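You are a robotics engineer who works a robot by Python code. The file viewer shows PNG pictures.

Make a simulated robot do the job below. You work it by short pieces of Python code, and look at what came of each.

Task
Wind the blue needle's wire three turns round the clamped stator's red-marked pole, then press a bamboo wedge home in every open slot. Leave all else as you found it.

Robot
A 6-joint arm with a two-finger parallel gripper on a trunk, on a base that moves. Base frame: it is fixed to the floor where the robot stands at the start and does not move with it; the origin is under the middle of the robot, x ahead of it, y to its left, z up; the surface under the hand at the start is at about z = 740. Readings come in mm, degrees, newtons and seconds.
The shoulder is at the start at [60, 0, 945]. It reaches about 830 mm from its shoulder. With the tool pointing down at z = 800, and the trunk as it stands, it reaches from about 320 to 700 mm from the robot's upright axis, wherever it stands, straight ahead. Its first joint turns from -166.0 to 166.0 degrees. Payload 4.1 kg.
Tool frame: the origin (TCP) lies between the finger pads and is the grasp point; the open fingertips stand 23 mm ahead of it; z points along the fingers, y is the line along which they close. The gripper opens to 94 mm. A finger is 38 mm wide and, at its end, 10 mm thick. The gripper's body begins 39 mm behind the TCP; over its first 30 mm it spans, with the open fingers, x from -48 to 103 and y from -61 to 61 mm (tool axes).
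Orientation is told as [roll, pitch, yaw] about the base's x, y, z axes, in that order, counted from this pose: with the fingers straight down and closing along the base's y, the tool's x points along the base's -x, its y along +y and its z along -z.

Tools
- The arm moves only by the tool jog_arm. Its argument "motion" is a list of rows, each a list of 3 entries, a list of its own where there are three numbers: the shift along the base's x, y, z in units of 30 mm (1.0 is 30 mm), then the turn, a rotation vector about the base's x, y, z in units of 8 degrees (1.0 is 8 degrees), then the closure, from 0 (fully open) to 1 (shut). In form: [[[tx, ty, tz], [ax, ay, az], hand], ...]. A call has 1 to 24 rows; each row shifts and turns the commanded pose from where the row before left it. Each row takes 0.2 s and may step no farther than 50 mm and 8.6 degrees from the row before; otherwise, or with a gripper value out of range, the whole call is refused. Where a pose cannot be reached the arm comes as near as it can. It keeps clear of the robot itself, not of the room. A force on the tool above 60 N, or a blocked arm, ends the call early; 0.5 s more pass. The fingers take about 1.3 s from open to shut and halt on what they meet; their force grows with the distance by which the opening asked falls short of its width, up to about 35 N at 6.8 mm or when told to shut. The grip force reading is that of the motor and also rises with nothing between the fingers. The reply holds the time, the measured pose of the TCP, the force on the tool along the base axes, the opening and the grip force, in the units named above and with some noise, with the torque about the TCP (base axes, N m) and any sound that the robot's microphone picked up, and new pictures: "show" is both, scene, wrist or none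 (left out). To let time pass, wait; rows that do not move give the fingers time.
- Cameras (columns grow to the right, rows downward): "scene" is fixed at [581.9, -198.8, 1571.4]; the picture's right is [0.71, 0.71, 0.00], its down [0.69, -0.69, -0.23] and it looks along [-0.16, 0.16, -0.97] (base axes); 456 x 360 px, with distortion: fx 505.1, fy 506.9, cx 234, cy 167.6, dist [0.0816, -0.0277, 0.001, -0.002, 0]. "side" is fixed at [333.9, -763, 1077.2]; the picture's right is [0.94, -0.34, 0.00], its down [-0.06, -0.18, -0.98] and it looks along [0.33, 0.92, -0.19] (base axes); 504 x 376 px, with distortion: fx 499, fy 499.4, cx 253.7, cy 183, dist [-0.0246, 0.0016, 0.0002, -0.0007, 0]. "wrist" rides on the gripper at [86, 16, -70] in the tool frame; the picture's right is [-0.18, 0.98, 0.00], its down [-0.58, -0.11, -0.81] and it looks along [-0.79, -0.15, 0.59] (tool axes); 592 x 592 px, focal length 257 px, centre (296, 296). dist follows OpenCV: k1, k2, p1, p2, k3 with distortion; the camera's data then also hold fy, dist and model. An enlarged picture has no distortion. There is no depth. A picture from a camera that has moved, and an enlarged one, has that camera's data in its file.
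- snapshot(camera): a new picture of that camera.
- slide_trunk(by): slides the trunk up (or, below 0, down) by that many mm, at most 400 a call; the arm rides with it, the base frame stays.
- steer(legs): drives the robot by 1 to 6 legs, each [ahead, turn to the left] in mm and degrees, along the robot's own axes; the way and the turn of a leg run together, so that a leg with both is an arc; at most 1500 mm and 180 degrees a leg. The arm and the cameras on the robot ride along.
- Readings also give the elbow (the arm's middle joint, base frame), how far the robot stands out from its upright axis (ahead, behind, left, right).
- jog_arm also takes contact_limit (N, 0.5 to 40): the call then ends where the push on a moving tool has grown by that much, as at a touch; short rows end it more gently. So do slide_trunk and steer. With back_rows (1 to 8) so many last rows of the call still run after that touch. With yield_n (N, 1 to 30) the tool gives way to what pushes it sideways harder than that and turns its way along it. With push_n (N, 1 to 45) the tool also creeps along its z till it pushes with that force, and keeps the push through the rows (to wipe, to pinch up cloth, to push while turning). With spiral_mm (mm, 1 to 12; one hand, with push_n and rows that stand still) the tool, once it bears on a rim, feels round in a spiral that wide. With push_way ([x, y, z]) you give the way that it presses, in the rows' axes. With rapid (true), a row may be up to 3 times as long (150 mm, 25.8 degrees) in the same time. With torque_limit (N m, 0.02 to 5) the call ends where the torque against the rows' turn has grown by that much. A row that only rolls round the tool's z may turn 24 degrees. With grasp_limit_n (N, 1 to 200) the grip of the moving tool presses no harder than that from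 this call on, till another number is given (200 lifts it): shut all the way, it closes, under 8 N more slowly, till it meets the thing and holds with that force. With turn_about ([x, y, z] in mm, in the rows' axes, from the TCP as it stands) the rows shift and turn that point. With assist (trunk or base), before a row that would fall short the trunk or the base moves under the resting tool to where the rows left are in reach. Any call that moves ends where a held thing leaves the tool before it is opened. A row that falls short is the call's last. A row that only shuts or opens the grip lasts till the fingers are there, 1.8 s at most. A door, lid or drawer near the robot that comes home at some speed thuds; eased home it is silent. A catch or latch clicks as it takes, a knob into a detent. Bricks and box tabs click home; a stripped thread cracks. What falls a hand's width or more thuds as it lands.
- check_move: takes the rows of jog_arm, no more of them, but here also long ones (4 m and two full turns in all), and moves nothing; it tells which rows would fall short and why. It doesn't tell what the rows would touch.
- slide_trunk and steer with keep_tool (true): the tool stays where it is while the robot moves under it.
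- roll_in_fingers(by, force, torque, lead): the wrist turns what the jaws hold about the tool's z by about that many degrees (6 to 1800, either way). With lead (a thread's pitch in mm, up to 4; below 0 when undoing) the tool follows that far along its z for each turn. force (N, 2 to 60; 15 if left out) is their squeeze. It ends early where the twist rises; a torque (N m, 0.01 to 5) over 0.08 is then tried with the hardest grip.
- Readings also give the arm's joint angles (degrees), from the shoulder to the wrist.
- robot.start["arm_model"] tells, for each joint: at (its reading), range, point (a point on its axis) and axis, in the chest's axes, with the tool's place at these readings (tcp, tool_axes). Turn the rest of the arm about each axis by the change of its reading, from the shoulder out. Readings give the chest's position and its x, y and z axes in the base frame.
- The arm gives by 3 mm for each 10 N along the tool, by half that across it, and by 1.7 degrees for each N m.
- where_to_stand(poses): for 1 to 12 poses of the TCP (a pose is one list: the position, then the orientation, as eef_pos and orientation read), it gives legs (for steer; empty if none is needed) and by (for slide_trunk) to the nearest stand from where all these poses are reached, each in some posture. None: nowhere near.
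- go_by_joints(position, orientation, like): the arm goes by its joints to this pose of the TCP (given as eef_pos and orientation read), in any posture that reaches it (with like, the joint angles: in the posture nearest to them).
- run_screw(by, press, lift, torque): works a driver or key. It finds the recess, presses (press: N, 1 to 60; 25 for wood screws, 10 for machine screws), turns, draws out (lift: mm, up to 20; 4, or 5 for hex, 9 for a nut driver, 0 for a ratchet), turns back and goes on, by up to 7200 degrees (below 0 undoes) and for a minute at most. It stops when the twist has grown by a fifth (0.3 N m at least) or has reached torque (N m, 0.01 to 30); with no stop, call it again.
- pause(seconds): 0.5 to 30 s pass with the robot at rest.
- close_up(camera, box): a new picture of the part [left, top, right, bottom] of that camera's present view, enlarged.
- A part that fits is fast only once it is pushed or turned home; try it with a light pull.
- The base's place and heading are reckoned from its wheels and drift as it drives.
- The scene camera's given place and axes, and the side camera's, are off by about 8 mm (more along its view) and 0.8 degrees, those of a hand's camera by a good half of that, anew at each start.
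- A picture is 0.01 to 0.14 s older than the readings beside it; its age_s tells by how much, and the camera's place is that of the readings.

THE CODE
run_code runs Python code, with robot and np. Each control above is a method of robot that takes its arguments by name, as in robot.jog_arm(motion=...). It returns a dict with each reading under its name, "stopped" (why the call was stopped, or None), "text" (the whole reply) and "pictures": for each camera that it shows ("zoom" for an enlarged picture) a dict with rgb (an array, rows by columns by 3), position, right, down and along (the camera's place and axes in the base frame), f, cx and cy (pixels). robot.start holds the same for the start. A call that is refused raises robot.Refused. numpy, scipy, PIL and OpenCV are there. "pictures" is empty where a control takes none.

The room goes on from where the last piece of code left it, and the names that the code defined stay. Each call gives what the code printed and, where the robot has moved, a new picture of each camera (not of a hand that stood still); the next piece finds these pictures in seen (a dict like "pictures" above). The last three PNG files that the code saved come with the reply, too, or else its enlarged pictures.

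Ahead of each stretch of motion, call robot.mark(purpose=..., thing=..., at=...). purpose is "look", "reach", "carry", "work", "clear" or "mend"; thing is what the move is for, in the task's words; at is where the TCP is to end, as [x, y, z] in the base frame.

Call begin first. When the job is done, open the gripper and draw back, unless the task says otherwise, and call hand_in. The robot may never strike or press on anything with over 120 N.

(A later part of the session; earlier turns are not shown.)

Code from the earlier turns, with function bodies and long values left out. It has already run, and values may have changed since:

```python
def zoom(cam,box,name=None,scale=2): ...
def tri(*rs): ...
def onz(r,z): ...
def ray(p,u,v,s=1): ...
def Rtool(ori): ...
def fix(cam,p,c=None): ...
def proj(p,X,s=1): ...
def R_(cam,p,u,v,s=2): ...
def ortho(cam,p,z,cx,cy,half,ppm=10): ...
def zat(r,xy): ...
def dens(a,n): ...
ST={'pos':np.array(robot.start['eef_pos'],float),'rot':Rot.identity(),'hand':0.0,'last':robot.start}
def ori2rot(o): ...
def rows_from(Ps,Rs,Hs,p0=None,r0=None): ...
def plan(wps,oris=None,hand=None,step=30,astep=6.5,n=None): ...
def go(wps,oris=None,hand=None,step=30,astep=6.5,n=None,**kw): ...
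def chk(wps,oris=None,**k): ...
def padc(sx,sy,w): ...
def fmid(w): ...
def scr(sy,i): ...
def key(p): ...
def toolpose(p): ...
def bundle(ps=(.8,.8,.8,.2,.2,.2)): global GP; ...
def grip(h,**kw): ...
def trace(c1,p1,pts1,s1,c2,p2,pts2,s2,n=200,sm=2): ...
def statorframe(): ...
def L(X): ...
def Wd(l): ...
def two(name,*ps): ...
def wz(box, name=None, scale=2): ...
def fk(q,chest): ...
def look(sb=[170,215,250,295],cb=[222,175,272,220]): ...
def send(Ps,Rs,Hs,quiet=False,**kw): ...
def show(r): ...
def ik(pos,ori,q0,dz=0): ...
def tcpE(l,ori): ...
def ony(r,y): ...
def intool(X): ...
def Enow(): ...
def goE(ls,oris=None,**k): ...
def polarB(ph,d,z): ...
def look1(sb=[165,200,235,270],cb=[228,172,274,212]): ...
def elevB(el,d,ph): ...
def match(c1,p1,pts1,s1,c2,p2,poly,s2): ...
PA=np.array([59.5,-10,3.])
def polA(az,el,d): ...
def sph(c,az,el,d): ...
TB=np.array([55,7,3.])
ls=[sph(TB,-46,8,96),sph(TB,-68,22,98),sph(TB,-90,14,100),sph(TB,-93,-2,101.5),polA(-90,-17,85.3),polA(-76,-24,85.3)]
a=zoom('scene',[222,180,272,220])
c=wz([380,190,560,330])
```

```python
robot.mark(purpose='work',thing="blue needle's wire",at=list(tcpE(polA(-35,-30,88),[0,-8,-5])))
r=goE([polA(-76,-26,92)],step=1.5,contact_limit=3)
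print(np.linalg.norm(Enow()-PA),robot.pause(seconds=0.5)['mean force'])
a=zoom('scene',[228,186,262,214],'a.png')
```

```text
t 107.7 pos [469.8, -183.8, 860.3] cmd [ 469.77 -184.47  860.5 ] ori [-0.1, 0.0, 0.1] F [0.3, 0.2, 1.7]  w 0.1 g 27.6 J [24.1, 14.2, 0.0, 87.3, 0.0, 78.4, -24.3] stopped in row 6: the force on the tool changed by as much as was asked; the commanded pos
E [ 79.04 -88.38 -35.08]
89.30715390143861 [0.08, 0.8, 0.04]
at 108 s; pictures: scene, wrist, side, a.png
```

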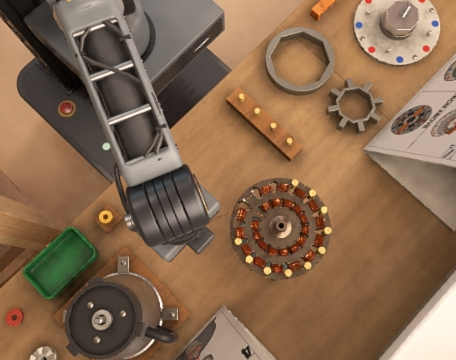

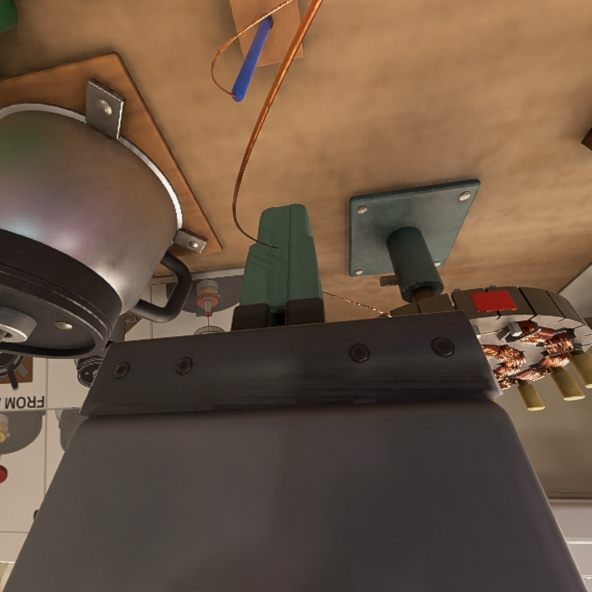

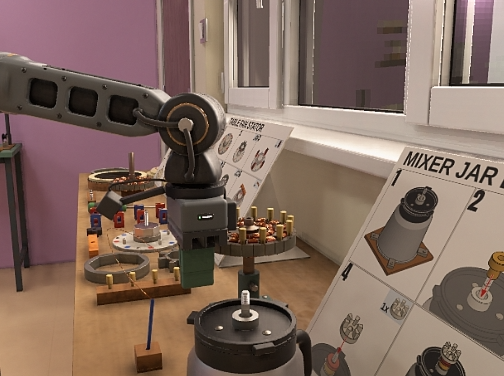

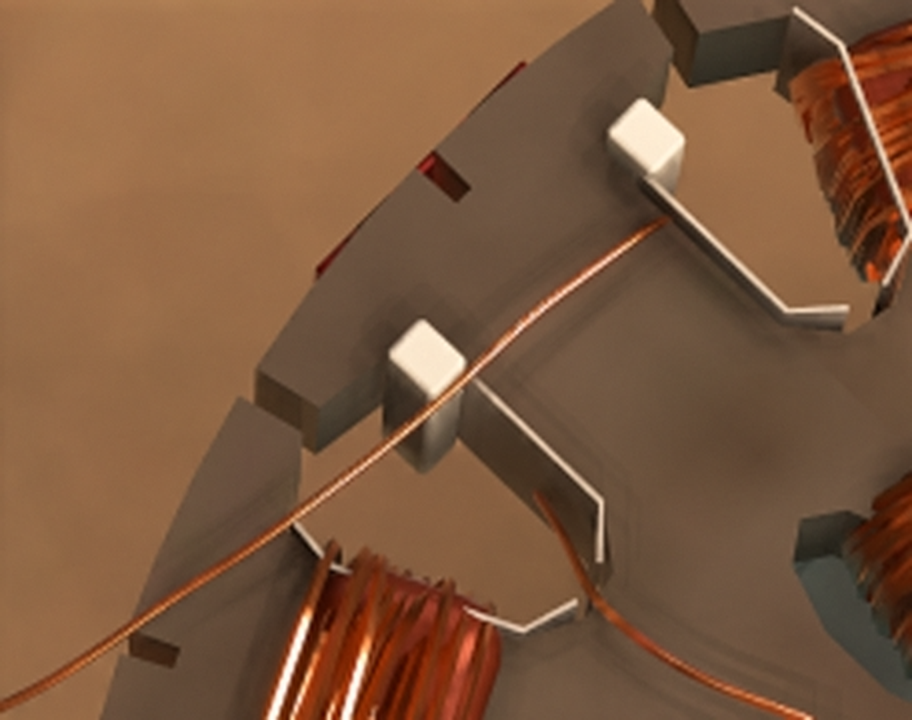

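```python
r=goE([polA(-70,-20,91.5),polA(-56,-16,92)],step=6,contact_limit=8)
a=zoom('scene',[228,186,262,214],'a.png');b=zoom('side',[190,215,240,265],'b.png',1);c=wz([360,230,560,330],'c.png',1)
```

```text
t 110.2 pos [441.0, -177.1, 873.3] cmd [ 439.95 -178.87  873.21] ori [0.0, -0.2, 0.2] F [4.0, 4.8, 0.0]  w 0.1 g 28.1 J [25.0, 8.6, 0.0, 92.5, 0.1, 78.7, -25.2] 
E [108.95 -83.32 -22.36]
at 110 s; pictures: scene, wrist, side, a.png, b.png, c.png
```

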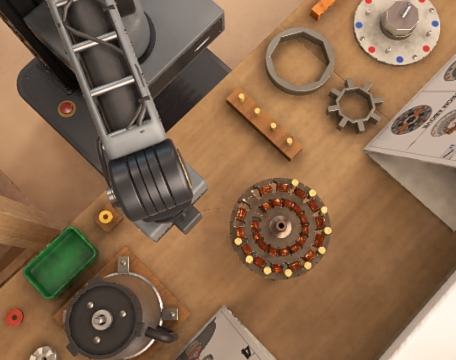

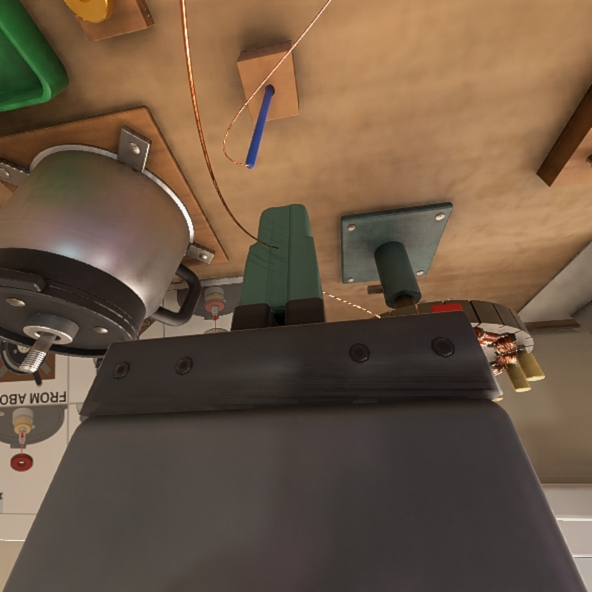

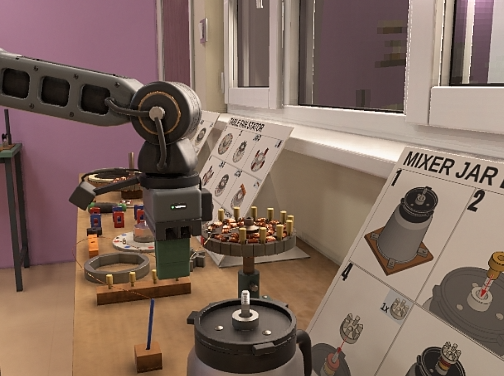

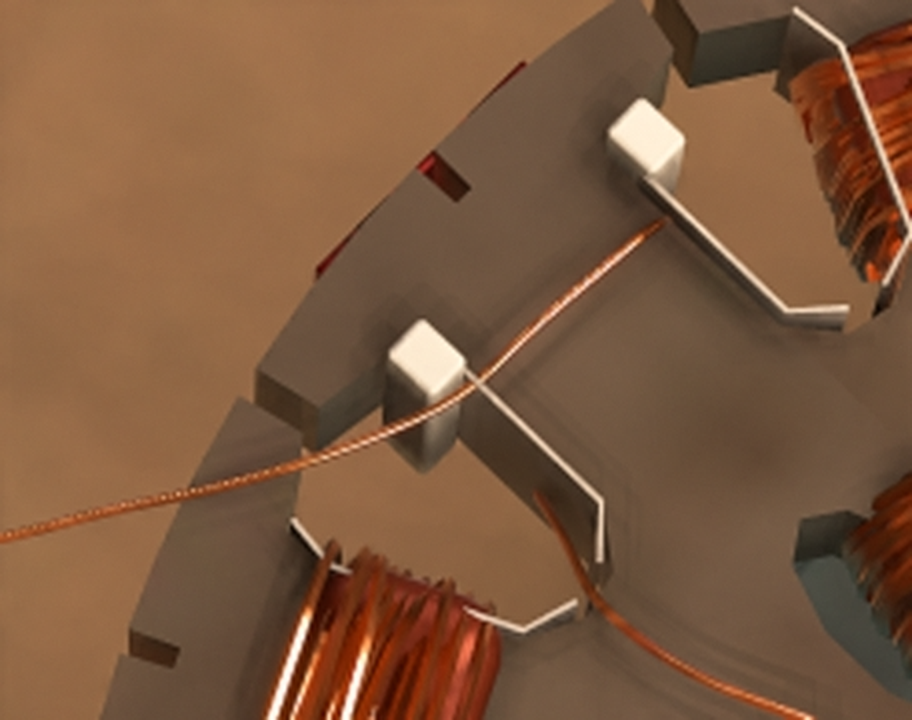

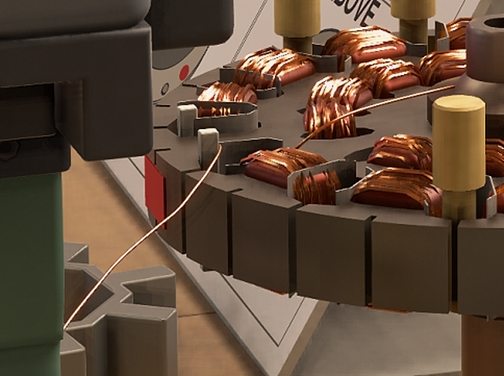

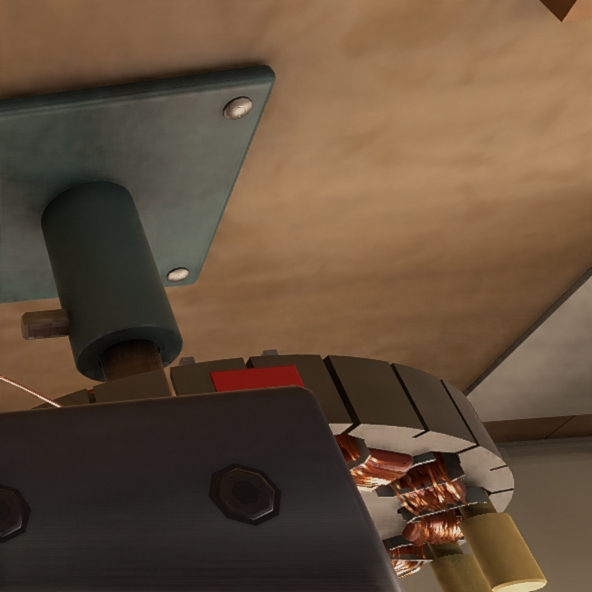

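```python
r=goE([polA(-42,-18,90.6),polA(-30,-24,90.3),polA(-21,-30,90.2)],[[0,-2,-2],[0,-6,-5],[0,-12,-8]],step=6,astep=3,contact_limit=7)
a,b=look1(sb=[175,210,245,280],cb=[224,184,264,216])
```

```text
t 113.3 pos [415.1, -130.1, 849.8] cmd [ 413.32 -130.05  849.25] ori [-0.1, -12.2, -8.0] F [2.4, 2.4, 1.5]  w 0.1 g 27.7 J [21.4, -4.9, 0.0, 112.5, 3.2, 60.6, -14.7] 
E [132.43 -37.99 -42.1 ]
at 113 s; pictures: scene, wrist, side, a.png
```

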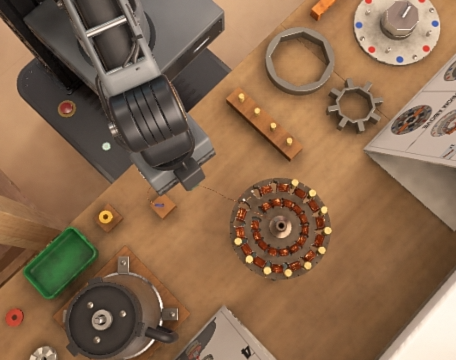

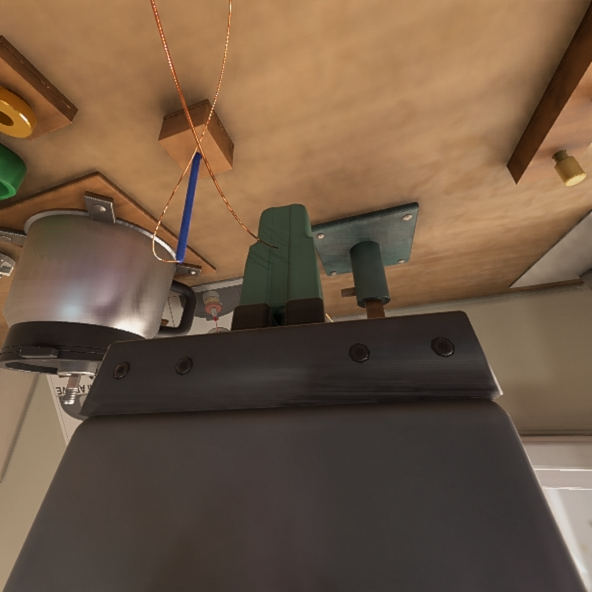

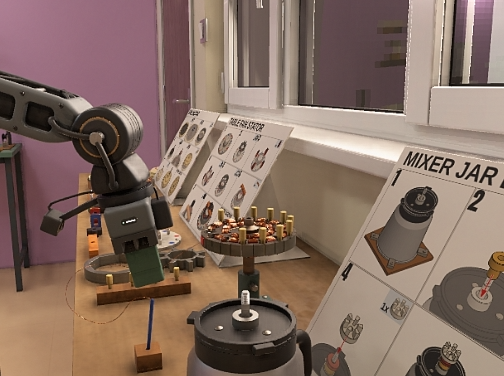

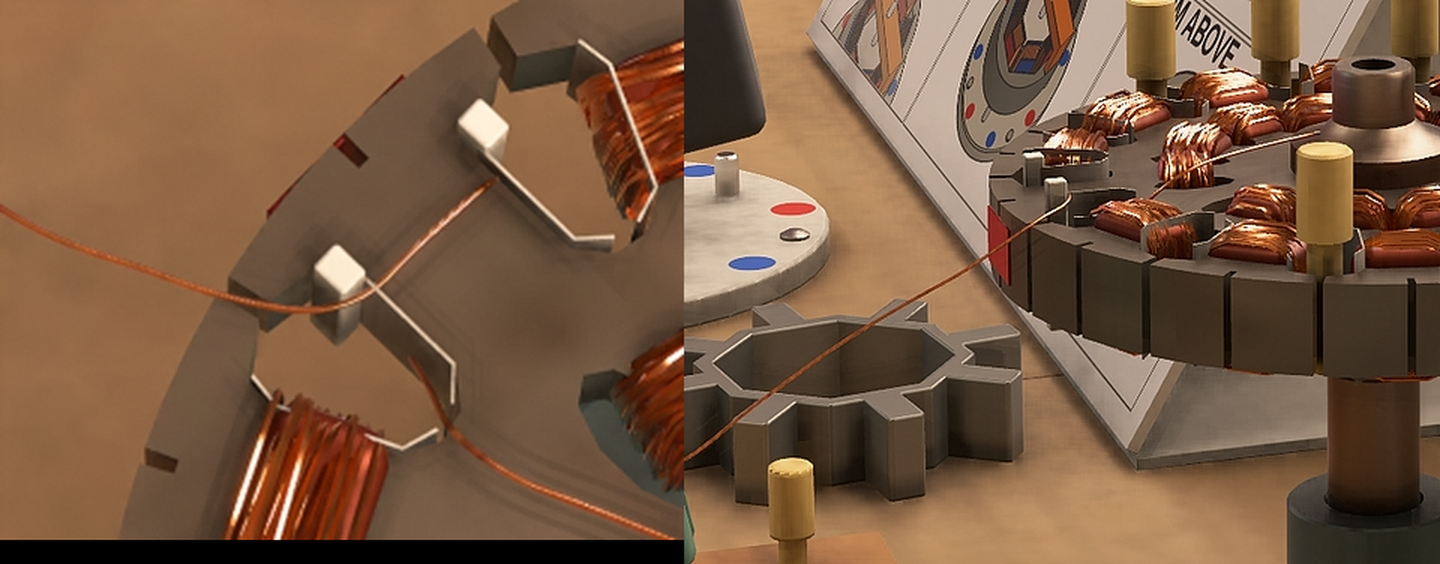

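```python
robot.mark(purpose='work',thing="blue needle's wire",at=list(tcpE(polA(-22,-62,89.5),[0,-30,-8])))
r=goE([polA(-21,-46,90),polA(-22,-62,89.5)],[[0,-20,-9],[0,-30,-8]],step=7,astep=3,contact_limit=6)
a,b=look1(sb=[175,210,255,290],cb=[224,184,264,216])
```

```text
t 115.9 pos [442.8, -118.2, 806.0] cmd [ 443.14 -117.79  807.6 ] ori [-0.2, -30.0, -8.0] F [-0.8, -1.5, -0.3]  w 0.1 g 27.9 J [19.7, -6.5, 0.0, 125.3, 10.9, 32.1, -19.5] 
E [ 98.46 -25.74 -76.02]
at 117 s; pictures: scene, wrist, side, a.png
```

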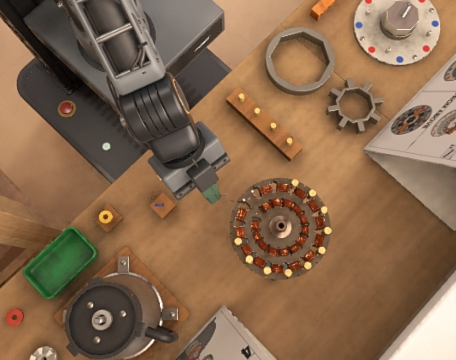

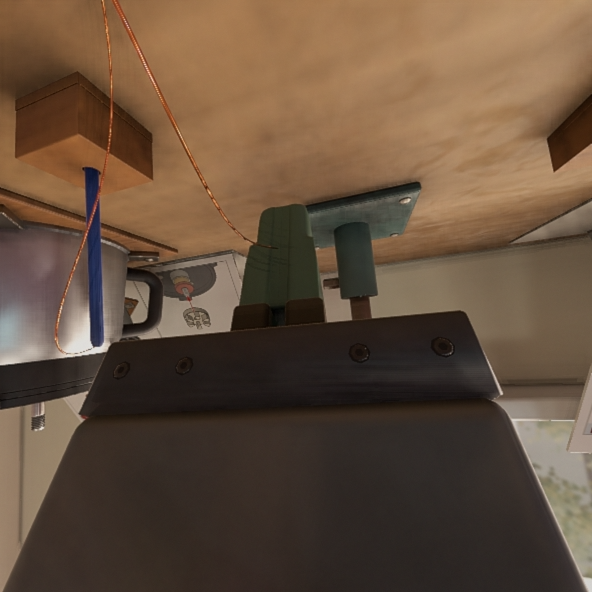

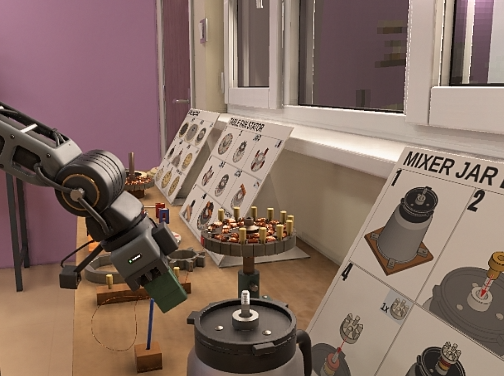

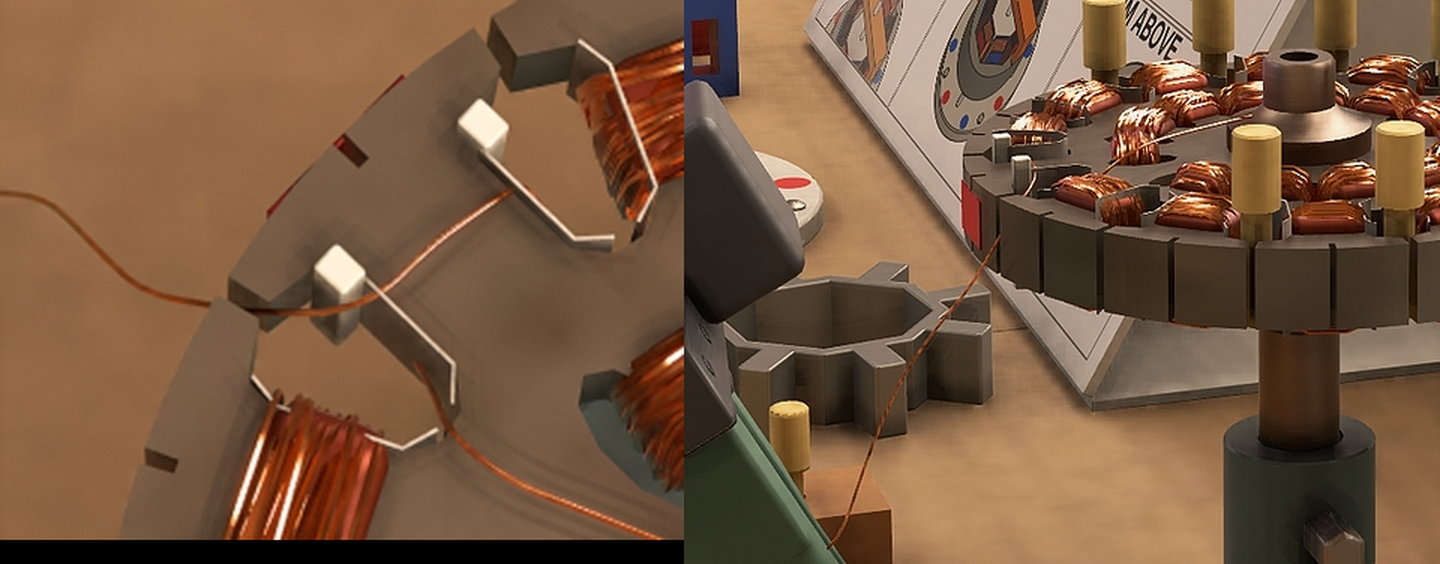

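```python
robot.mark(purpose='work',thing="blue needle's wire",at=list(tcpE([48,-11,-90],[0,-43,-3])))
r=goE([polA(-25,-74,93),[64,-13,-90.5],[48,-11,-90.5]],[[0,-37,-7],[0,-42,-5],[0,-43,-3]],step=7,astep=3,contact_limit=6)
a,b=look1(sb=[185,215,275,315],cb=[224,184,264,216])
```

```text
t 120.3 pos [492.5, -105.1, 785.0] cmd [ 492.05 -106.18  786.88] ori [0.1, -43.1, -3.4] F [0.3, -0.2, 0.3]  w 0.1 g 27.9 J [17.7, -0.2, 0.0, 127.0, 42.4, 14.9, -52.1] 
E [ 48.  -11.  -90.5]
at 121 s; pictures: scene, wrist, side, a.png
```

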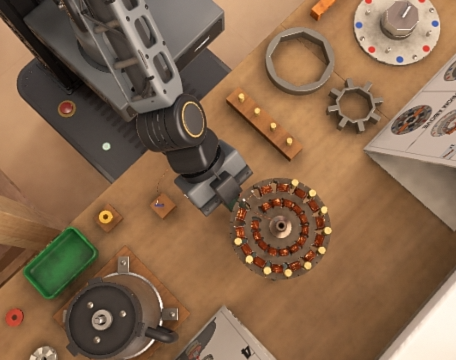

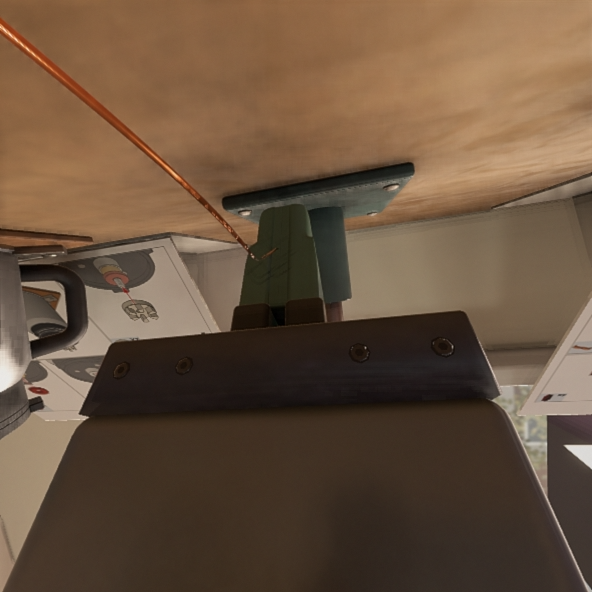

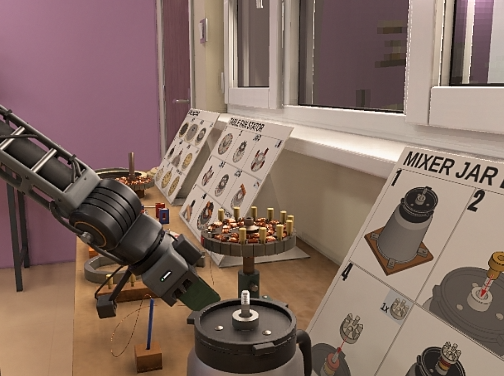

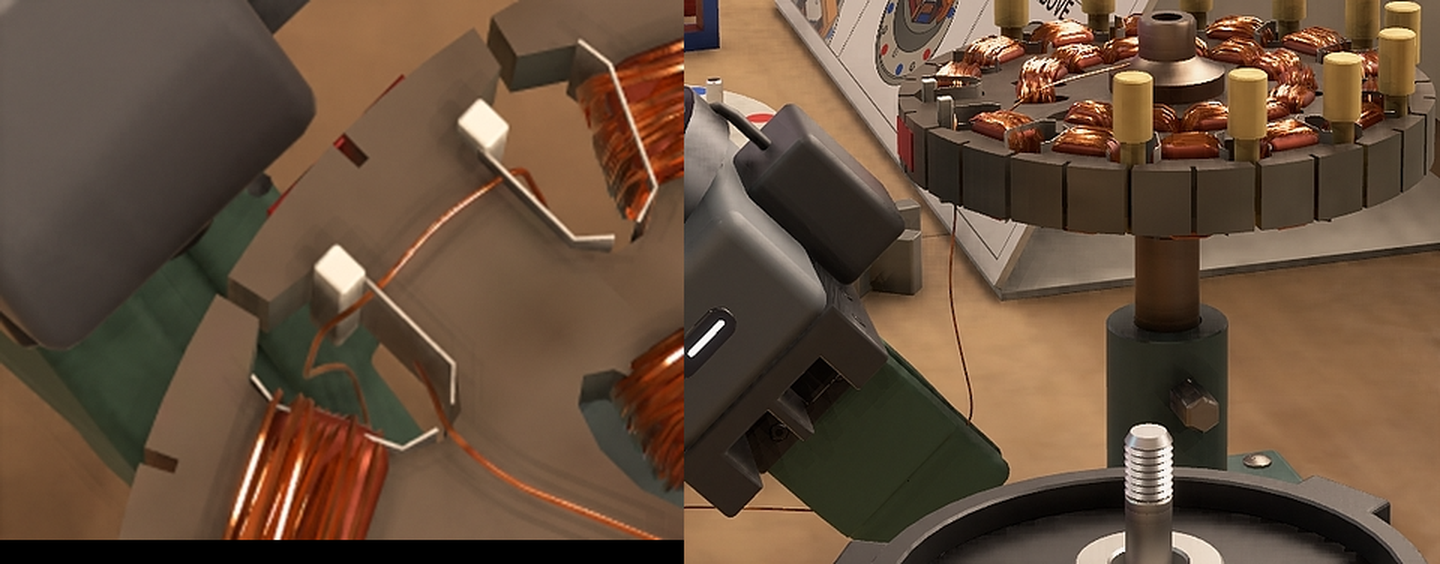

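```python
ET=np.array([-19.,0,12]);print(Enow())
BA=np.array([55,-7.5,-18.])
def arcB(t,R,u): return [u,BA[1]+R*np.sin(np.radians(t)),BA[2]-R*np.cos(np.radians(t))]
ls=[arcB(12,69,52),arcB(32,70.5,51.5),arcB(55,72,53),arcB(76,73,56)]
robot.mark(purpose='work',thing="blue needle's wire",at=list(tcpE(ls[-1],[0,-42,0])))
r=goE(ls,[[0,-45,-2],[0,-45,0],[0,-44,0],[0,-42,0]],step=8,contact_limit=7)
print(robot.pause(seconds=0.5)['mean force'])
a=zoom('scene',[228,178,278,218],'a.png');c=wz([140,250,260,345],'c.png',1)
```

```text
[ 54.08 -10.79 -82.5 ]
t 126.3 pos [492.0, -32.5, 834.2] cmd [491.36 -33.19 834.11] ori [0.3, -42.3, -0.3] F [-0.4, -0.7, 0.1]  w 0.1 g 28.1 J [6.1, -6.8, 0.0, 124.4, 11.5, 20.6, -15.0] 
E [ 56.    63.33 -35.66]
[-0.4, -1.0, 0.31]
at 127 s; pictures: scene, wrist, side, a.png, c.png
```

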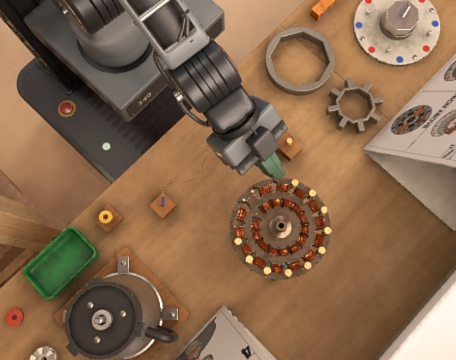

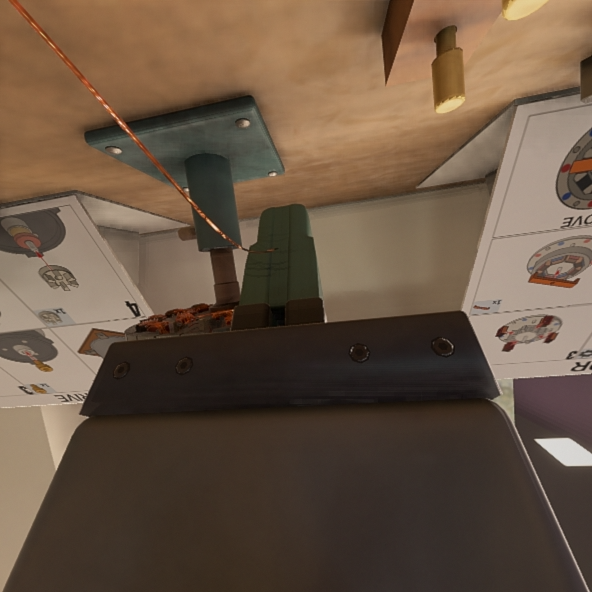

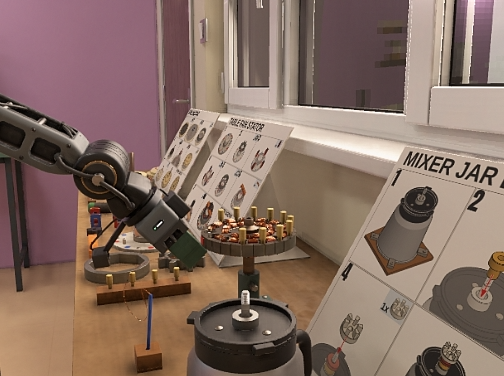

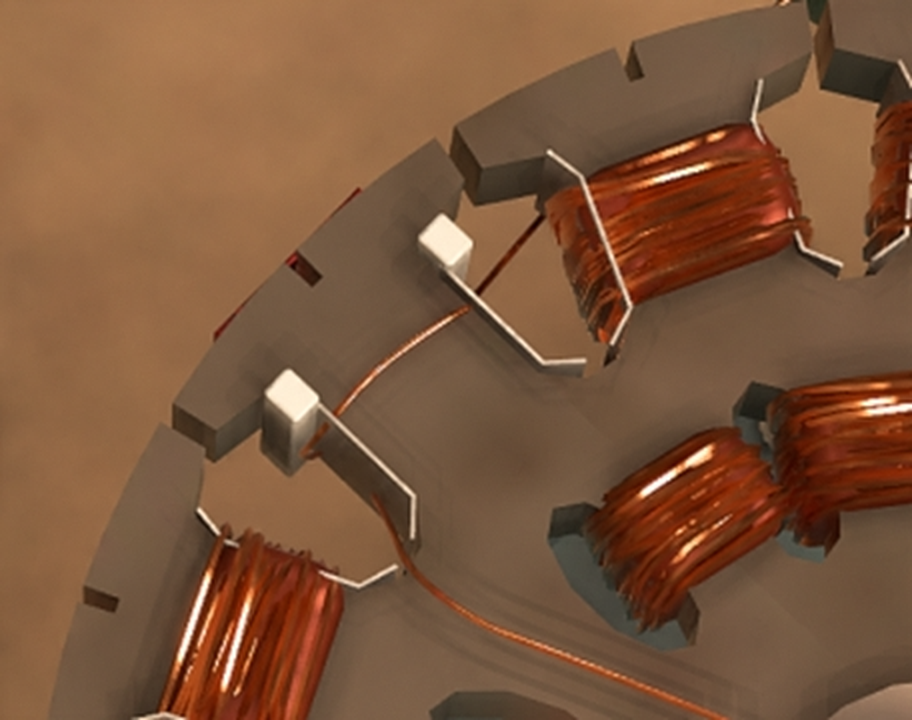

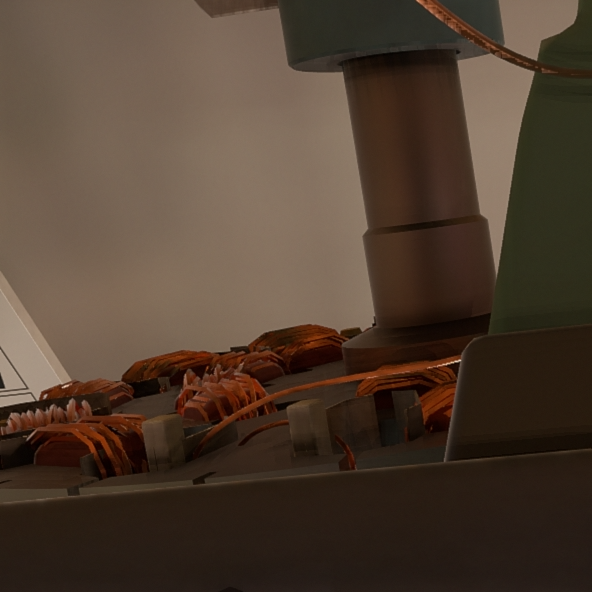

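```python
ls=[[54,66.5,-22],[56,65.8,-9],polarB(80,54.6,-4),polarB(62,53.3,0)]
robot.mark(purpose='work',thing="blue needle's wire",at=list(tcpE(ls[-1],[0,-24,0])))
r=goE(ls,[-40,-37,-32,-24],step=6,astep=4,contact_limit=7)
a=zoom('scene',[228,172,278,215],'a.png');c=wz([140,230,260,345],'c.png',1)
```

```text
t 129.8 pos [462.8, -39.1, 873.9] cmd [462.64 -38.95 876.81] ori [-0.2, -23.9, 0.1] F [3.4, -5.0, -3.1]  w 0.1 g 27.7 J [6.7, -6.8, 0.0, 111.9, 3.3, 51.1, -8.3] 
E [84.52 57.06  0.  ]
at 130 s; pictures: scene, wrist, side, a.png, c.png
```

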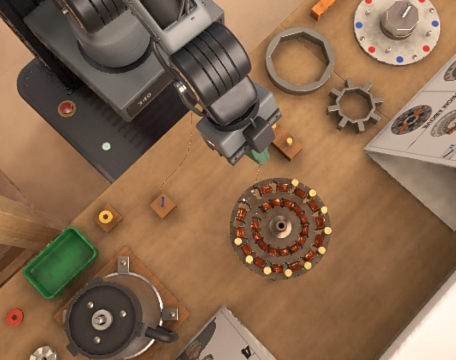

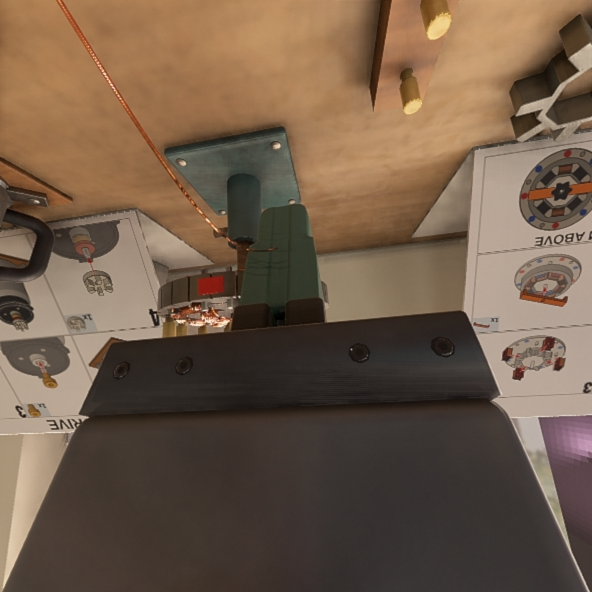

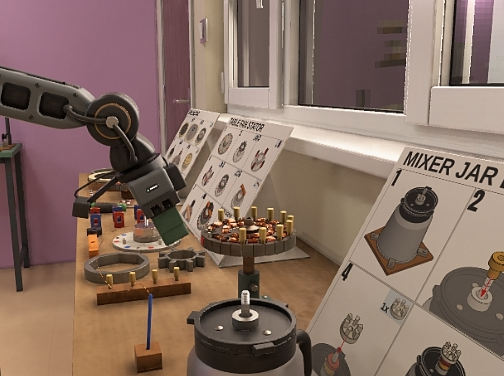

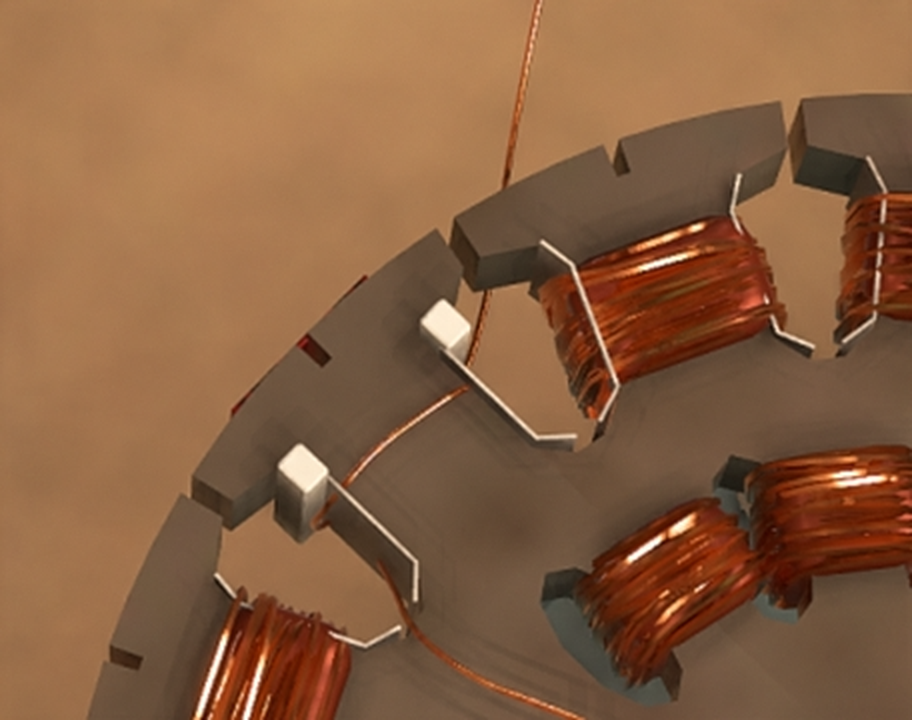

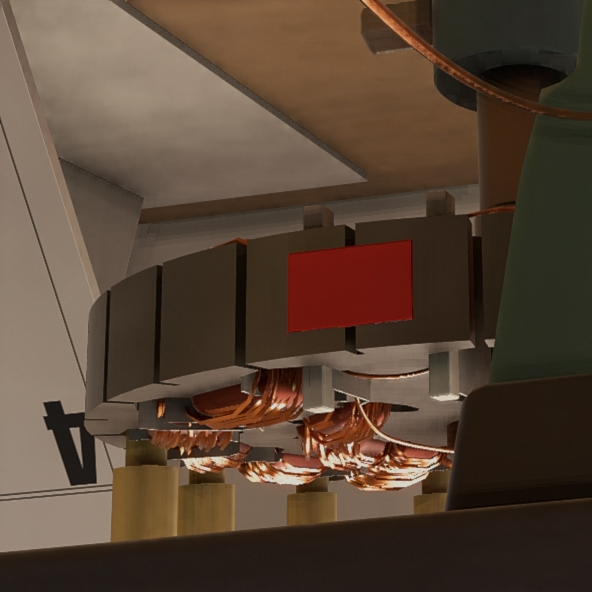

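```python
ls=[polarB(45,49.3,4),polarB(28,46.8,9),elevB(46,55.3,22)]
robot.mark(purpose='work',thing="blue needle's wire",at=list(tcpE([52,4,37],[0,0,0])))
r=goE(ls,[-17,-10,-5],step=5,astep=3,contact_limit=7)
a,b=look1(sb=[175,200,245,270],cb=[228,176,272,214])
```

```text
t 132.5 pos [455.0, -71.4, 902.1] cmd [453.73 -71.43 903.65] ori [0.0, -4.7, 0.1] F [3.1, -0.5, -1.8]  w 0.1 g 27.7 J [10.6, 2.0, 0.0, 95.3, 0.8, 78.0, -10.7] 
E [95.12 24.39 19.78]
at 133 s; pictures: scene, wrist, side, a.png
```

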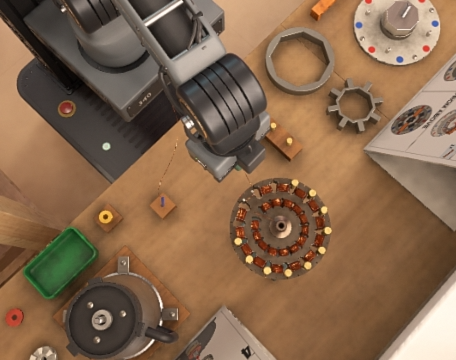

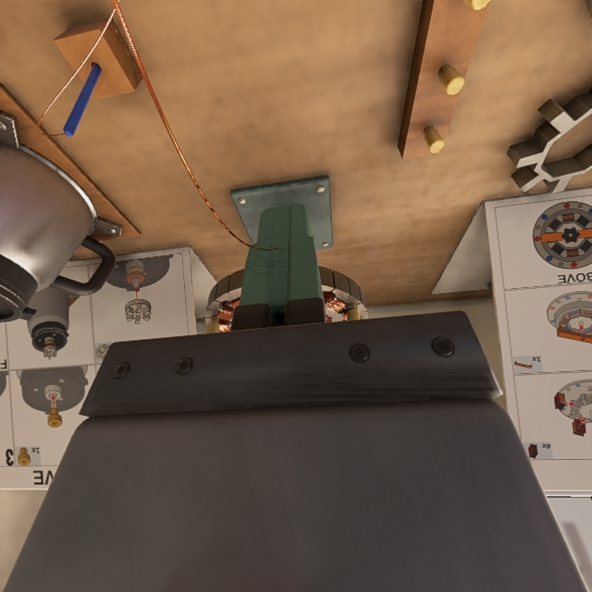

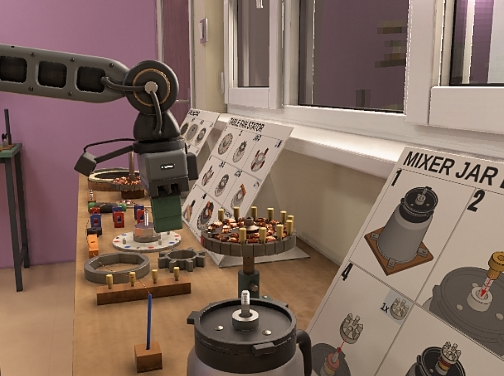

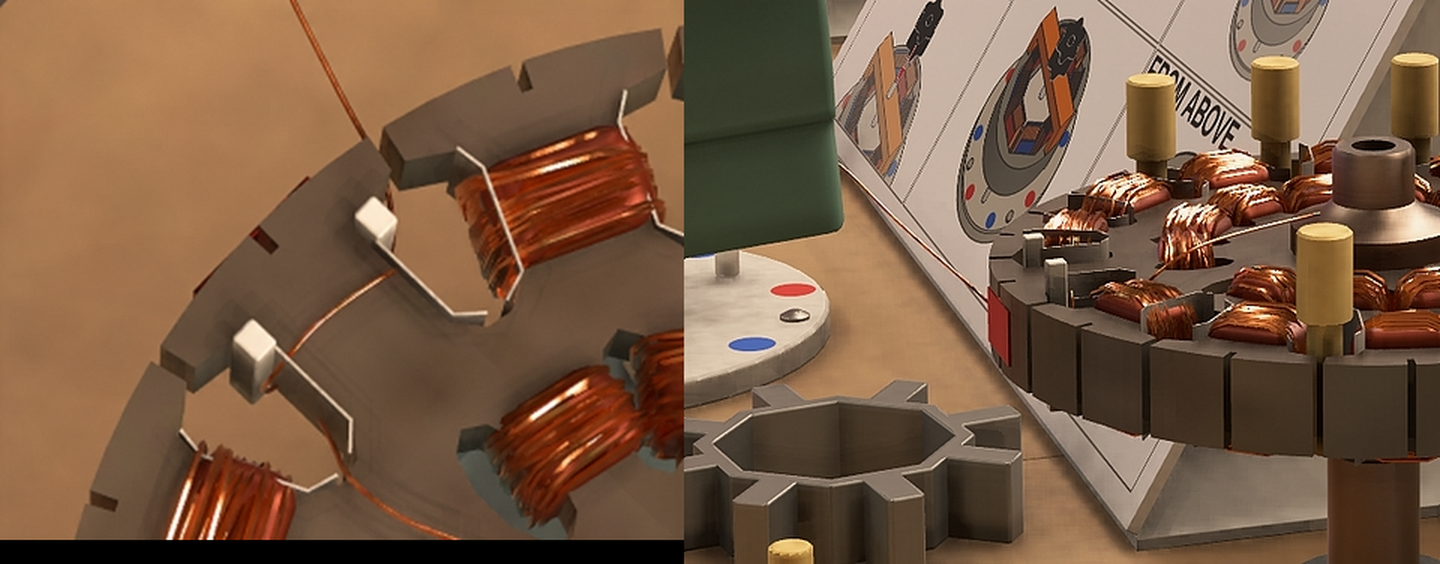

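```python
ls=[elevB(63,56.3,22),elevB(80,58.5,20),[55,8,41],[54,-8,39]]
r=goE(ls,[-2,0,0,0],step=6,astep=3,contact_limit=7)
print(robot.pause(seconds=0.5)['mean force'])
a,b=look1(sb=[175,190,245,260],cb=[228,176,272,214])
```

```text
t 135.6 pos [495.8, -90.4, 922.7] cmd [496.7  -91.12 926.75] ori [-0.1, 0.6, 0.1] F [-0.9, 0.3, -3.2]  w 0.1 g 27.8 J [11.6, 13.6, 0.0, 77.7, -0.1, 89.3, -11.7] stopped in row 12: the force on the tool changed by as much as was asked; the commanded po
E [52.77  5.45 41.18]
[-0.55, -0.07, -2.77]
at 136 s; pictures: scene, wrist, side, a.png
```

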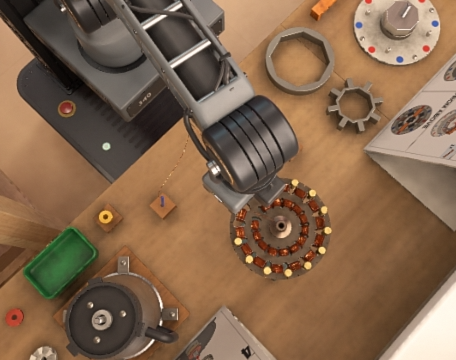

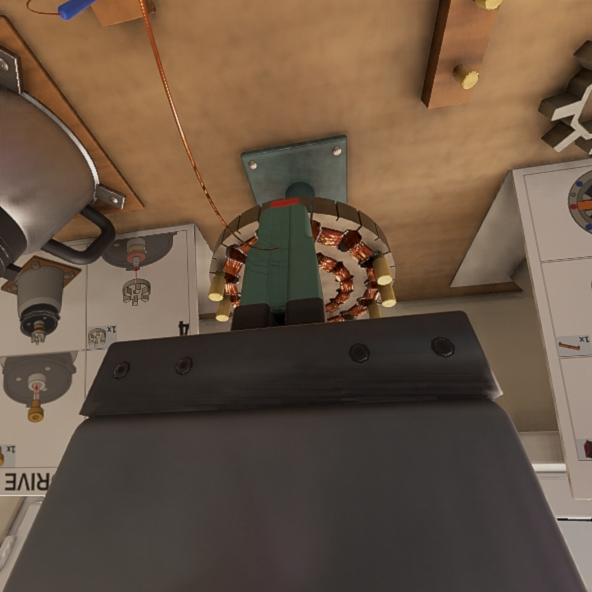

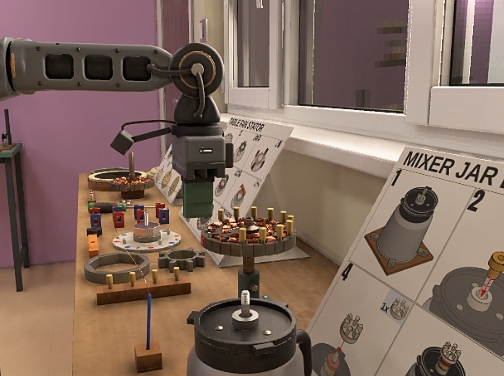

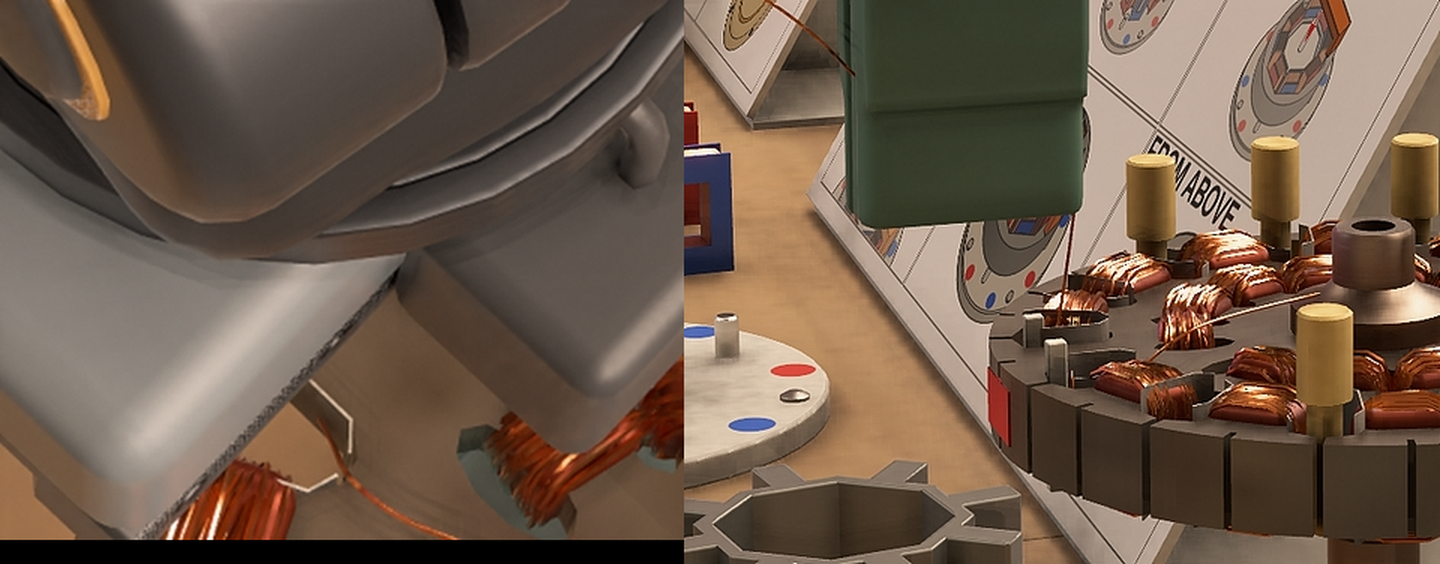

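```python
ST['pos'][2]=924;ST['rot']=ori2rot([0,0,0]);print(Enow())
r=goE([[52.5,-9,34.5],[52.5,-22,23.5]],step=5,contact_limit=7)
robot.mark(purpose='reach',thing="blue needle's wire",at=list(tcpE([110,-30,50],[0,0,30])))
r=goE([[54,-12,29]],step=6)
r=grip(1-24/94)
b=zoom('side',[100,160,240,320],'b.png',2);c=wz([100,0,400,330],'c.png',1);a=zoom('scene',[130,130,270,240],'a.png',1)
```

```text
[52.77  5.45 38.43]
t 138.2 pos [494.0, -118.0, 907.8] cmd [ 496.49 -118.57  909.07] ori [0.0, 0.5, 0.2] F [-0.1, 2.4, -2.0]  w 0.1 g 27.8 J [15.1, 14.5, 0.0, 78.7, 0.0, 87.3, -15.2] 
E [ 52.5 -22.   23.5]
t 139.1 pos [492.5, -107.7, 915.9] cmd [ 495.17 -108.55  914.57] ori [0.0, 0.5, 0.1] F [-0.7, 0.1, -0.2]  w 0.1 g 27.6 J [13.9, 13.7, 0.0, 78.7, -0.1, 88.0, -13.9] 
E [ 54. -12.  29.]
t 140.1 pos [494.3, -105.7, 914.4] cmd [ 495.17 -108.55  914.57] ori [0.0, 0.5, 0.1] F [-0.5, 0.5, 0.4] [0.02, -0.04, -0.07] w 24.1 g 0.0 J [13.9, 13.7, 0.0, 78.9, -0.1, 87.8, -13.9]
at 141 s; pictures: scene, wrist, side, b.png, c.png, a.png
```

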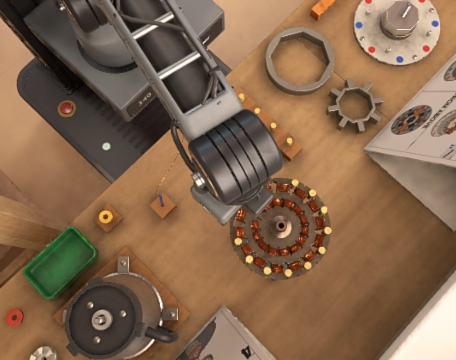

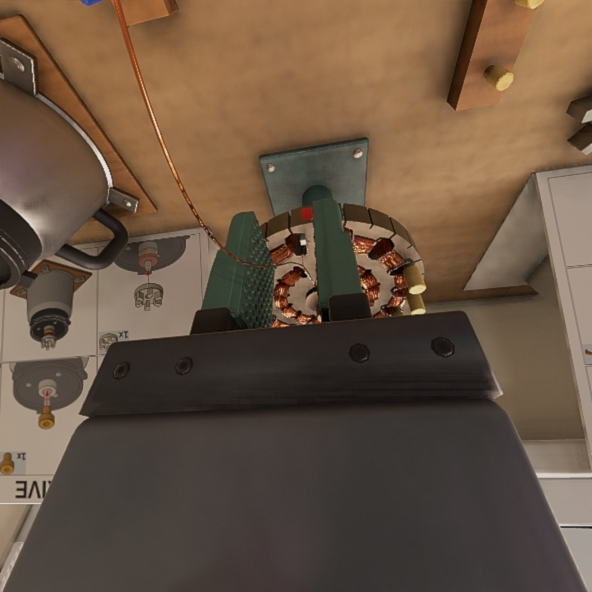

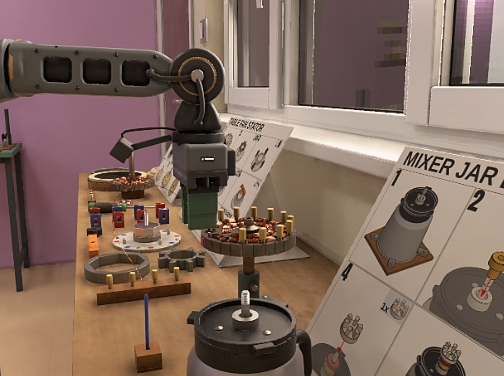

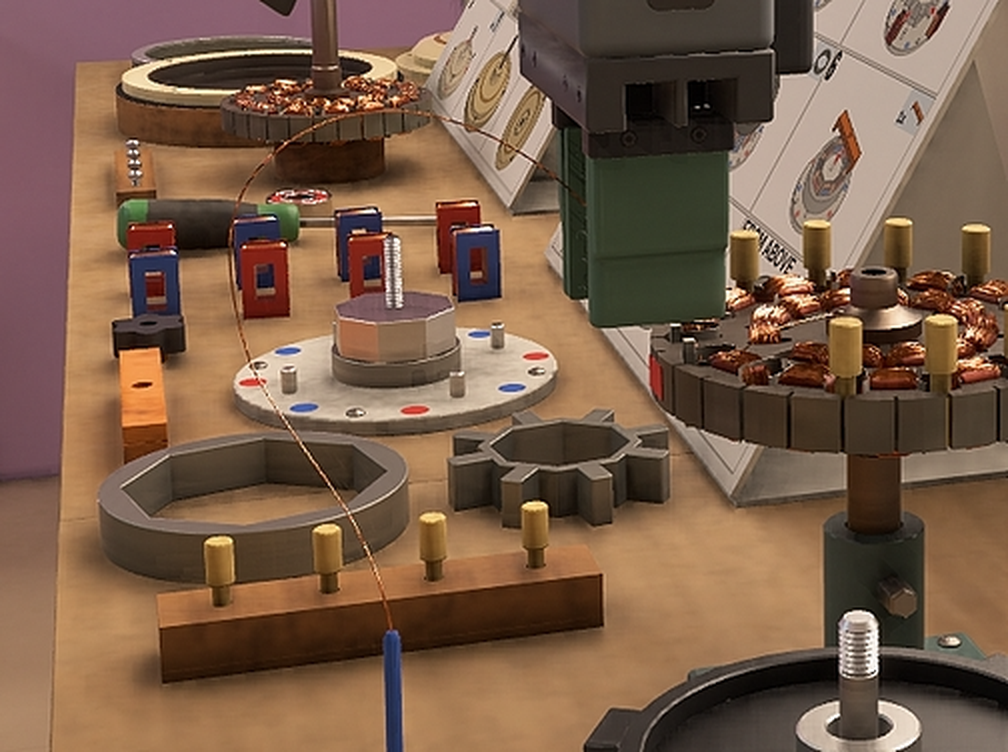

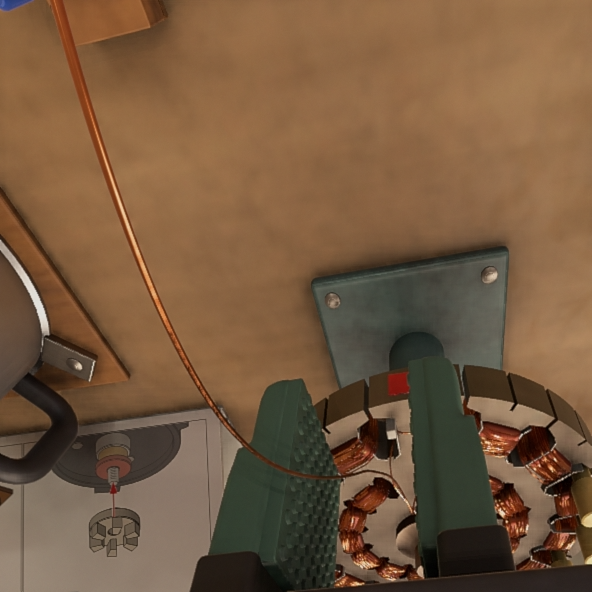

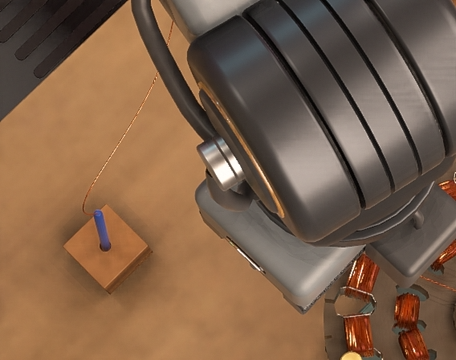

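```python
pts=[(345,475),(310,476),(275,467),(245,445),(215,410),(185,360),(155,295),(125,220),(95,130),(58,0)]
m=match('wrist',c,pts,1,'side',b,[(640,245),(610,222),(585,205),(555,178),(510,148),(460,124),(410,113),(360,113),(310,126),(270,154),(243,192),(232,240)],2)
X=np.array([x[0][1] for x in m]);s=np.r_[0,np.cumsum(np.linalg.norm(np.diff(X,axis=0),axis=1))]
print([[j for j,_ in x] for x in m]);print(np.c_[s,np.array([intool(x) for x in X]),L(X)])
```

```text
[[-1], [np.int64(42)], [np.int64(168)], [np.int64(221)], [np.int64(260)], [np.int64(291)], [np.int64(317)], [np.int64(338)], [np.int64(357)], [np.int64(377)]]
[[  0.     5.76  -4.61   1.16  78.67 -17.05  39.84]
 [ 11.36  13.31 -10.17  -5.24  86.13 -22.75  46.24]
 [ 42.3   36.65  -6.5  -25.23 109.52 -19.49  66.23]
 [ 55.17  47.48  -5.25 -32.07 120.37 -18.44  73.07]
 [ 64.46  55.82  -4.1  -35.99 128.73 -17.43  76.99]
 [ 71.76  62.73  -2.95 -38.05 135.67 -16.41  79.05]
 [ 77.87  68.64  -1.77 -39.07 141.59 -15.33  80.07]
 [ 82.82  73.46  -0.76 -39.45 146.44 -14.4   80.45]
 [ 87.27  77.79   0.32 -39.44 150.78 -13.4   80.44]
 [ 92.03  82.35   1.59 -39.04 155.37 -12.21  80.04]]
at 141 s; pictures: none, as the robot has not moved
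```

```python
robot.mark(purpose='reach',thing="blue needle's wire",at=list(tcpE([103,-18,57],[0,12,-4])))
r=goE([[80,-15,38],[103,-18,57]],[[0,6,-2],[0,12,-4]],step=12)
b=zoom('side',[110,160,230,260],'b.png',2);c=wz([200,150,400,330],'c.png',1);a=zoom('scene',[222,176,278,220],'a.png',1)
```

```text
t 142.6 pos [445.5, -110.8, 947.4] cmd [ 449.02 -112.55  946.26] ori [-0.1, 12.2, -3.8] F [0.4, -0.3, -0.3]  w 24.1 g 0.0 J [15.1, 12.4, 0.0, 75.8, -2.4, 103.7, -11.4] 
E [103. -18.  57.]
at 143 s; pictures: scene, wrist, side, b.png, c.png, a.png
```

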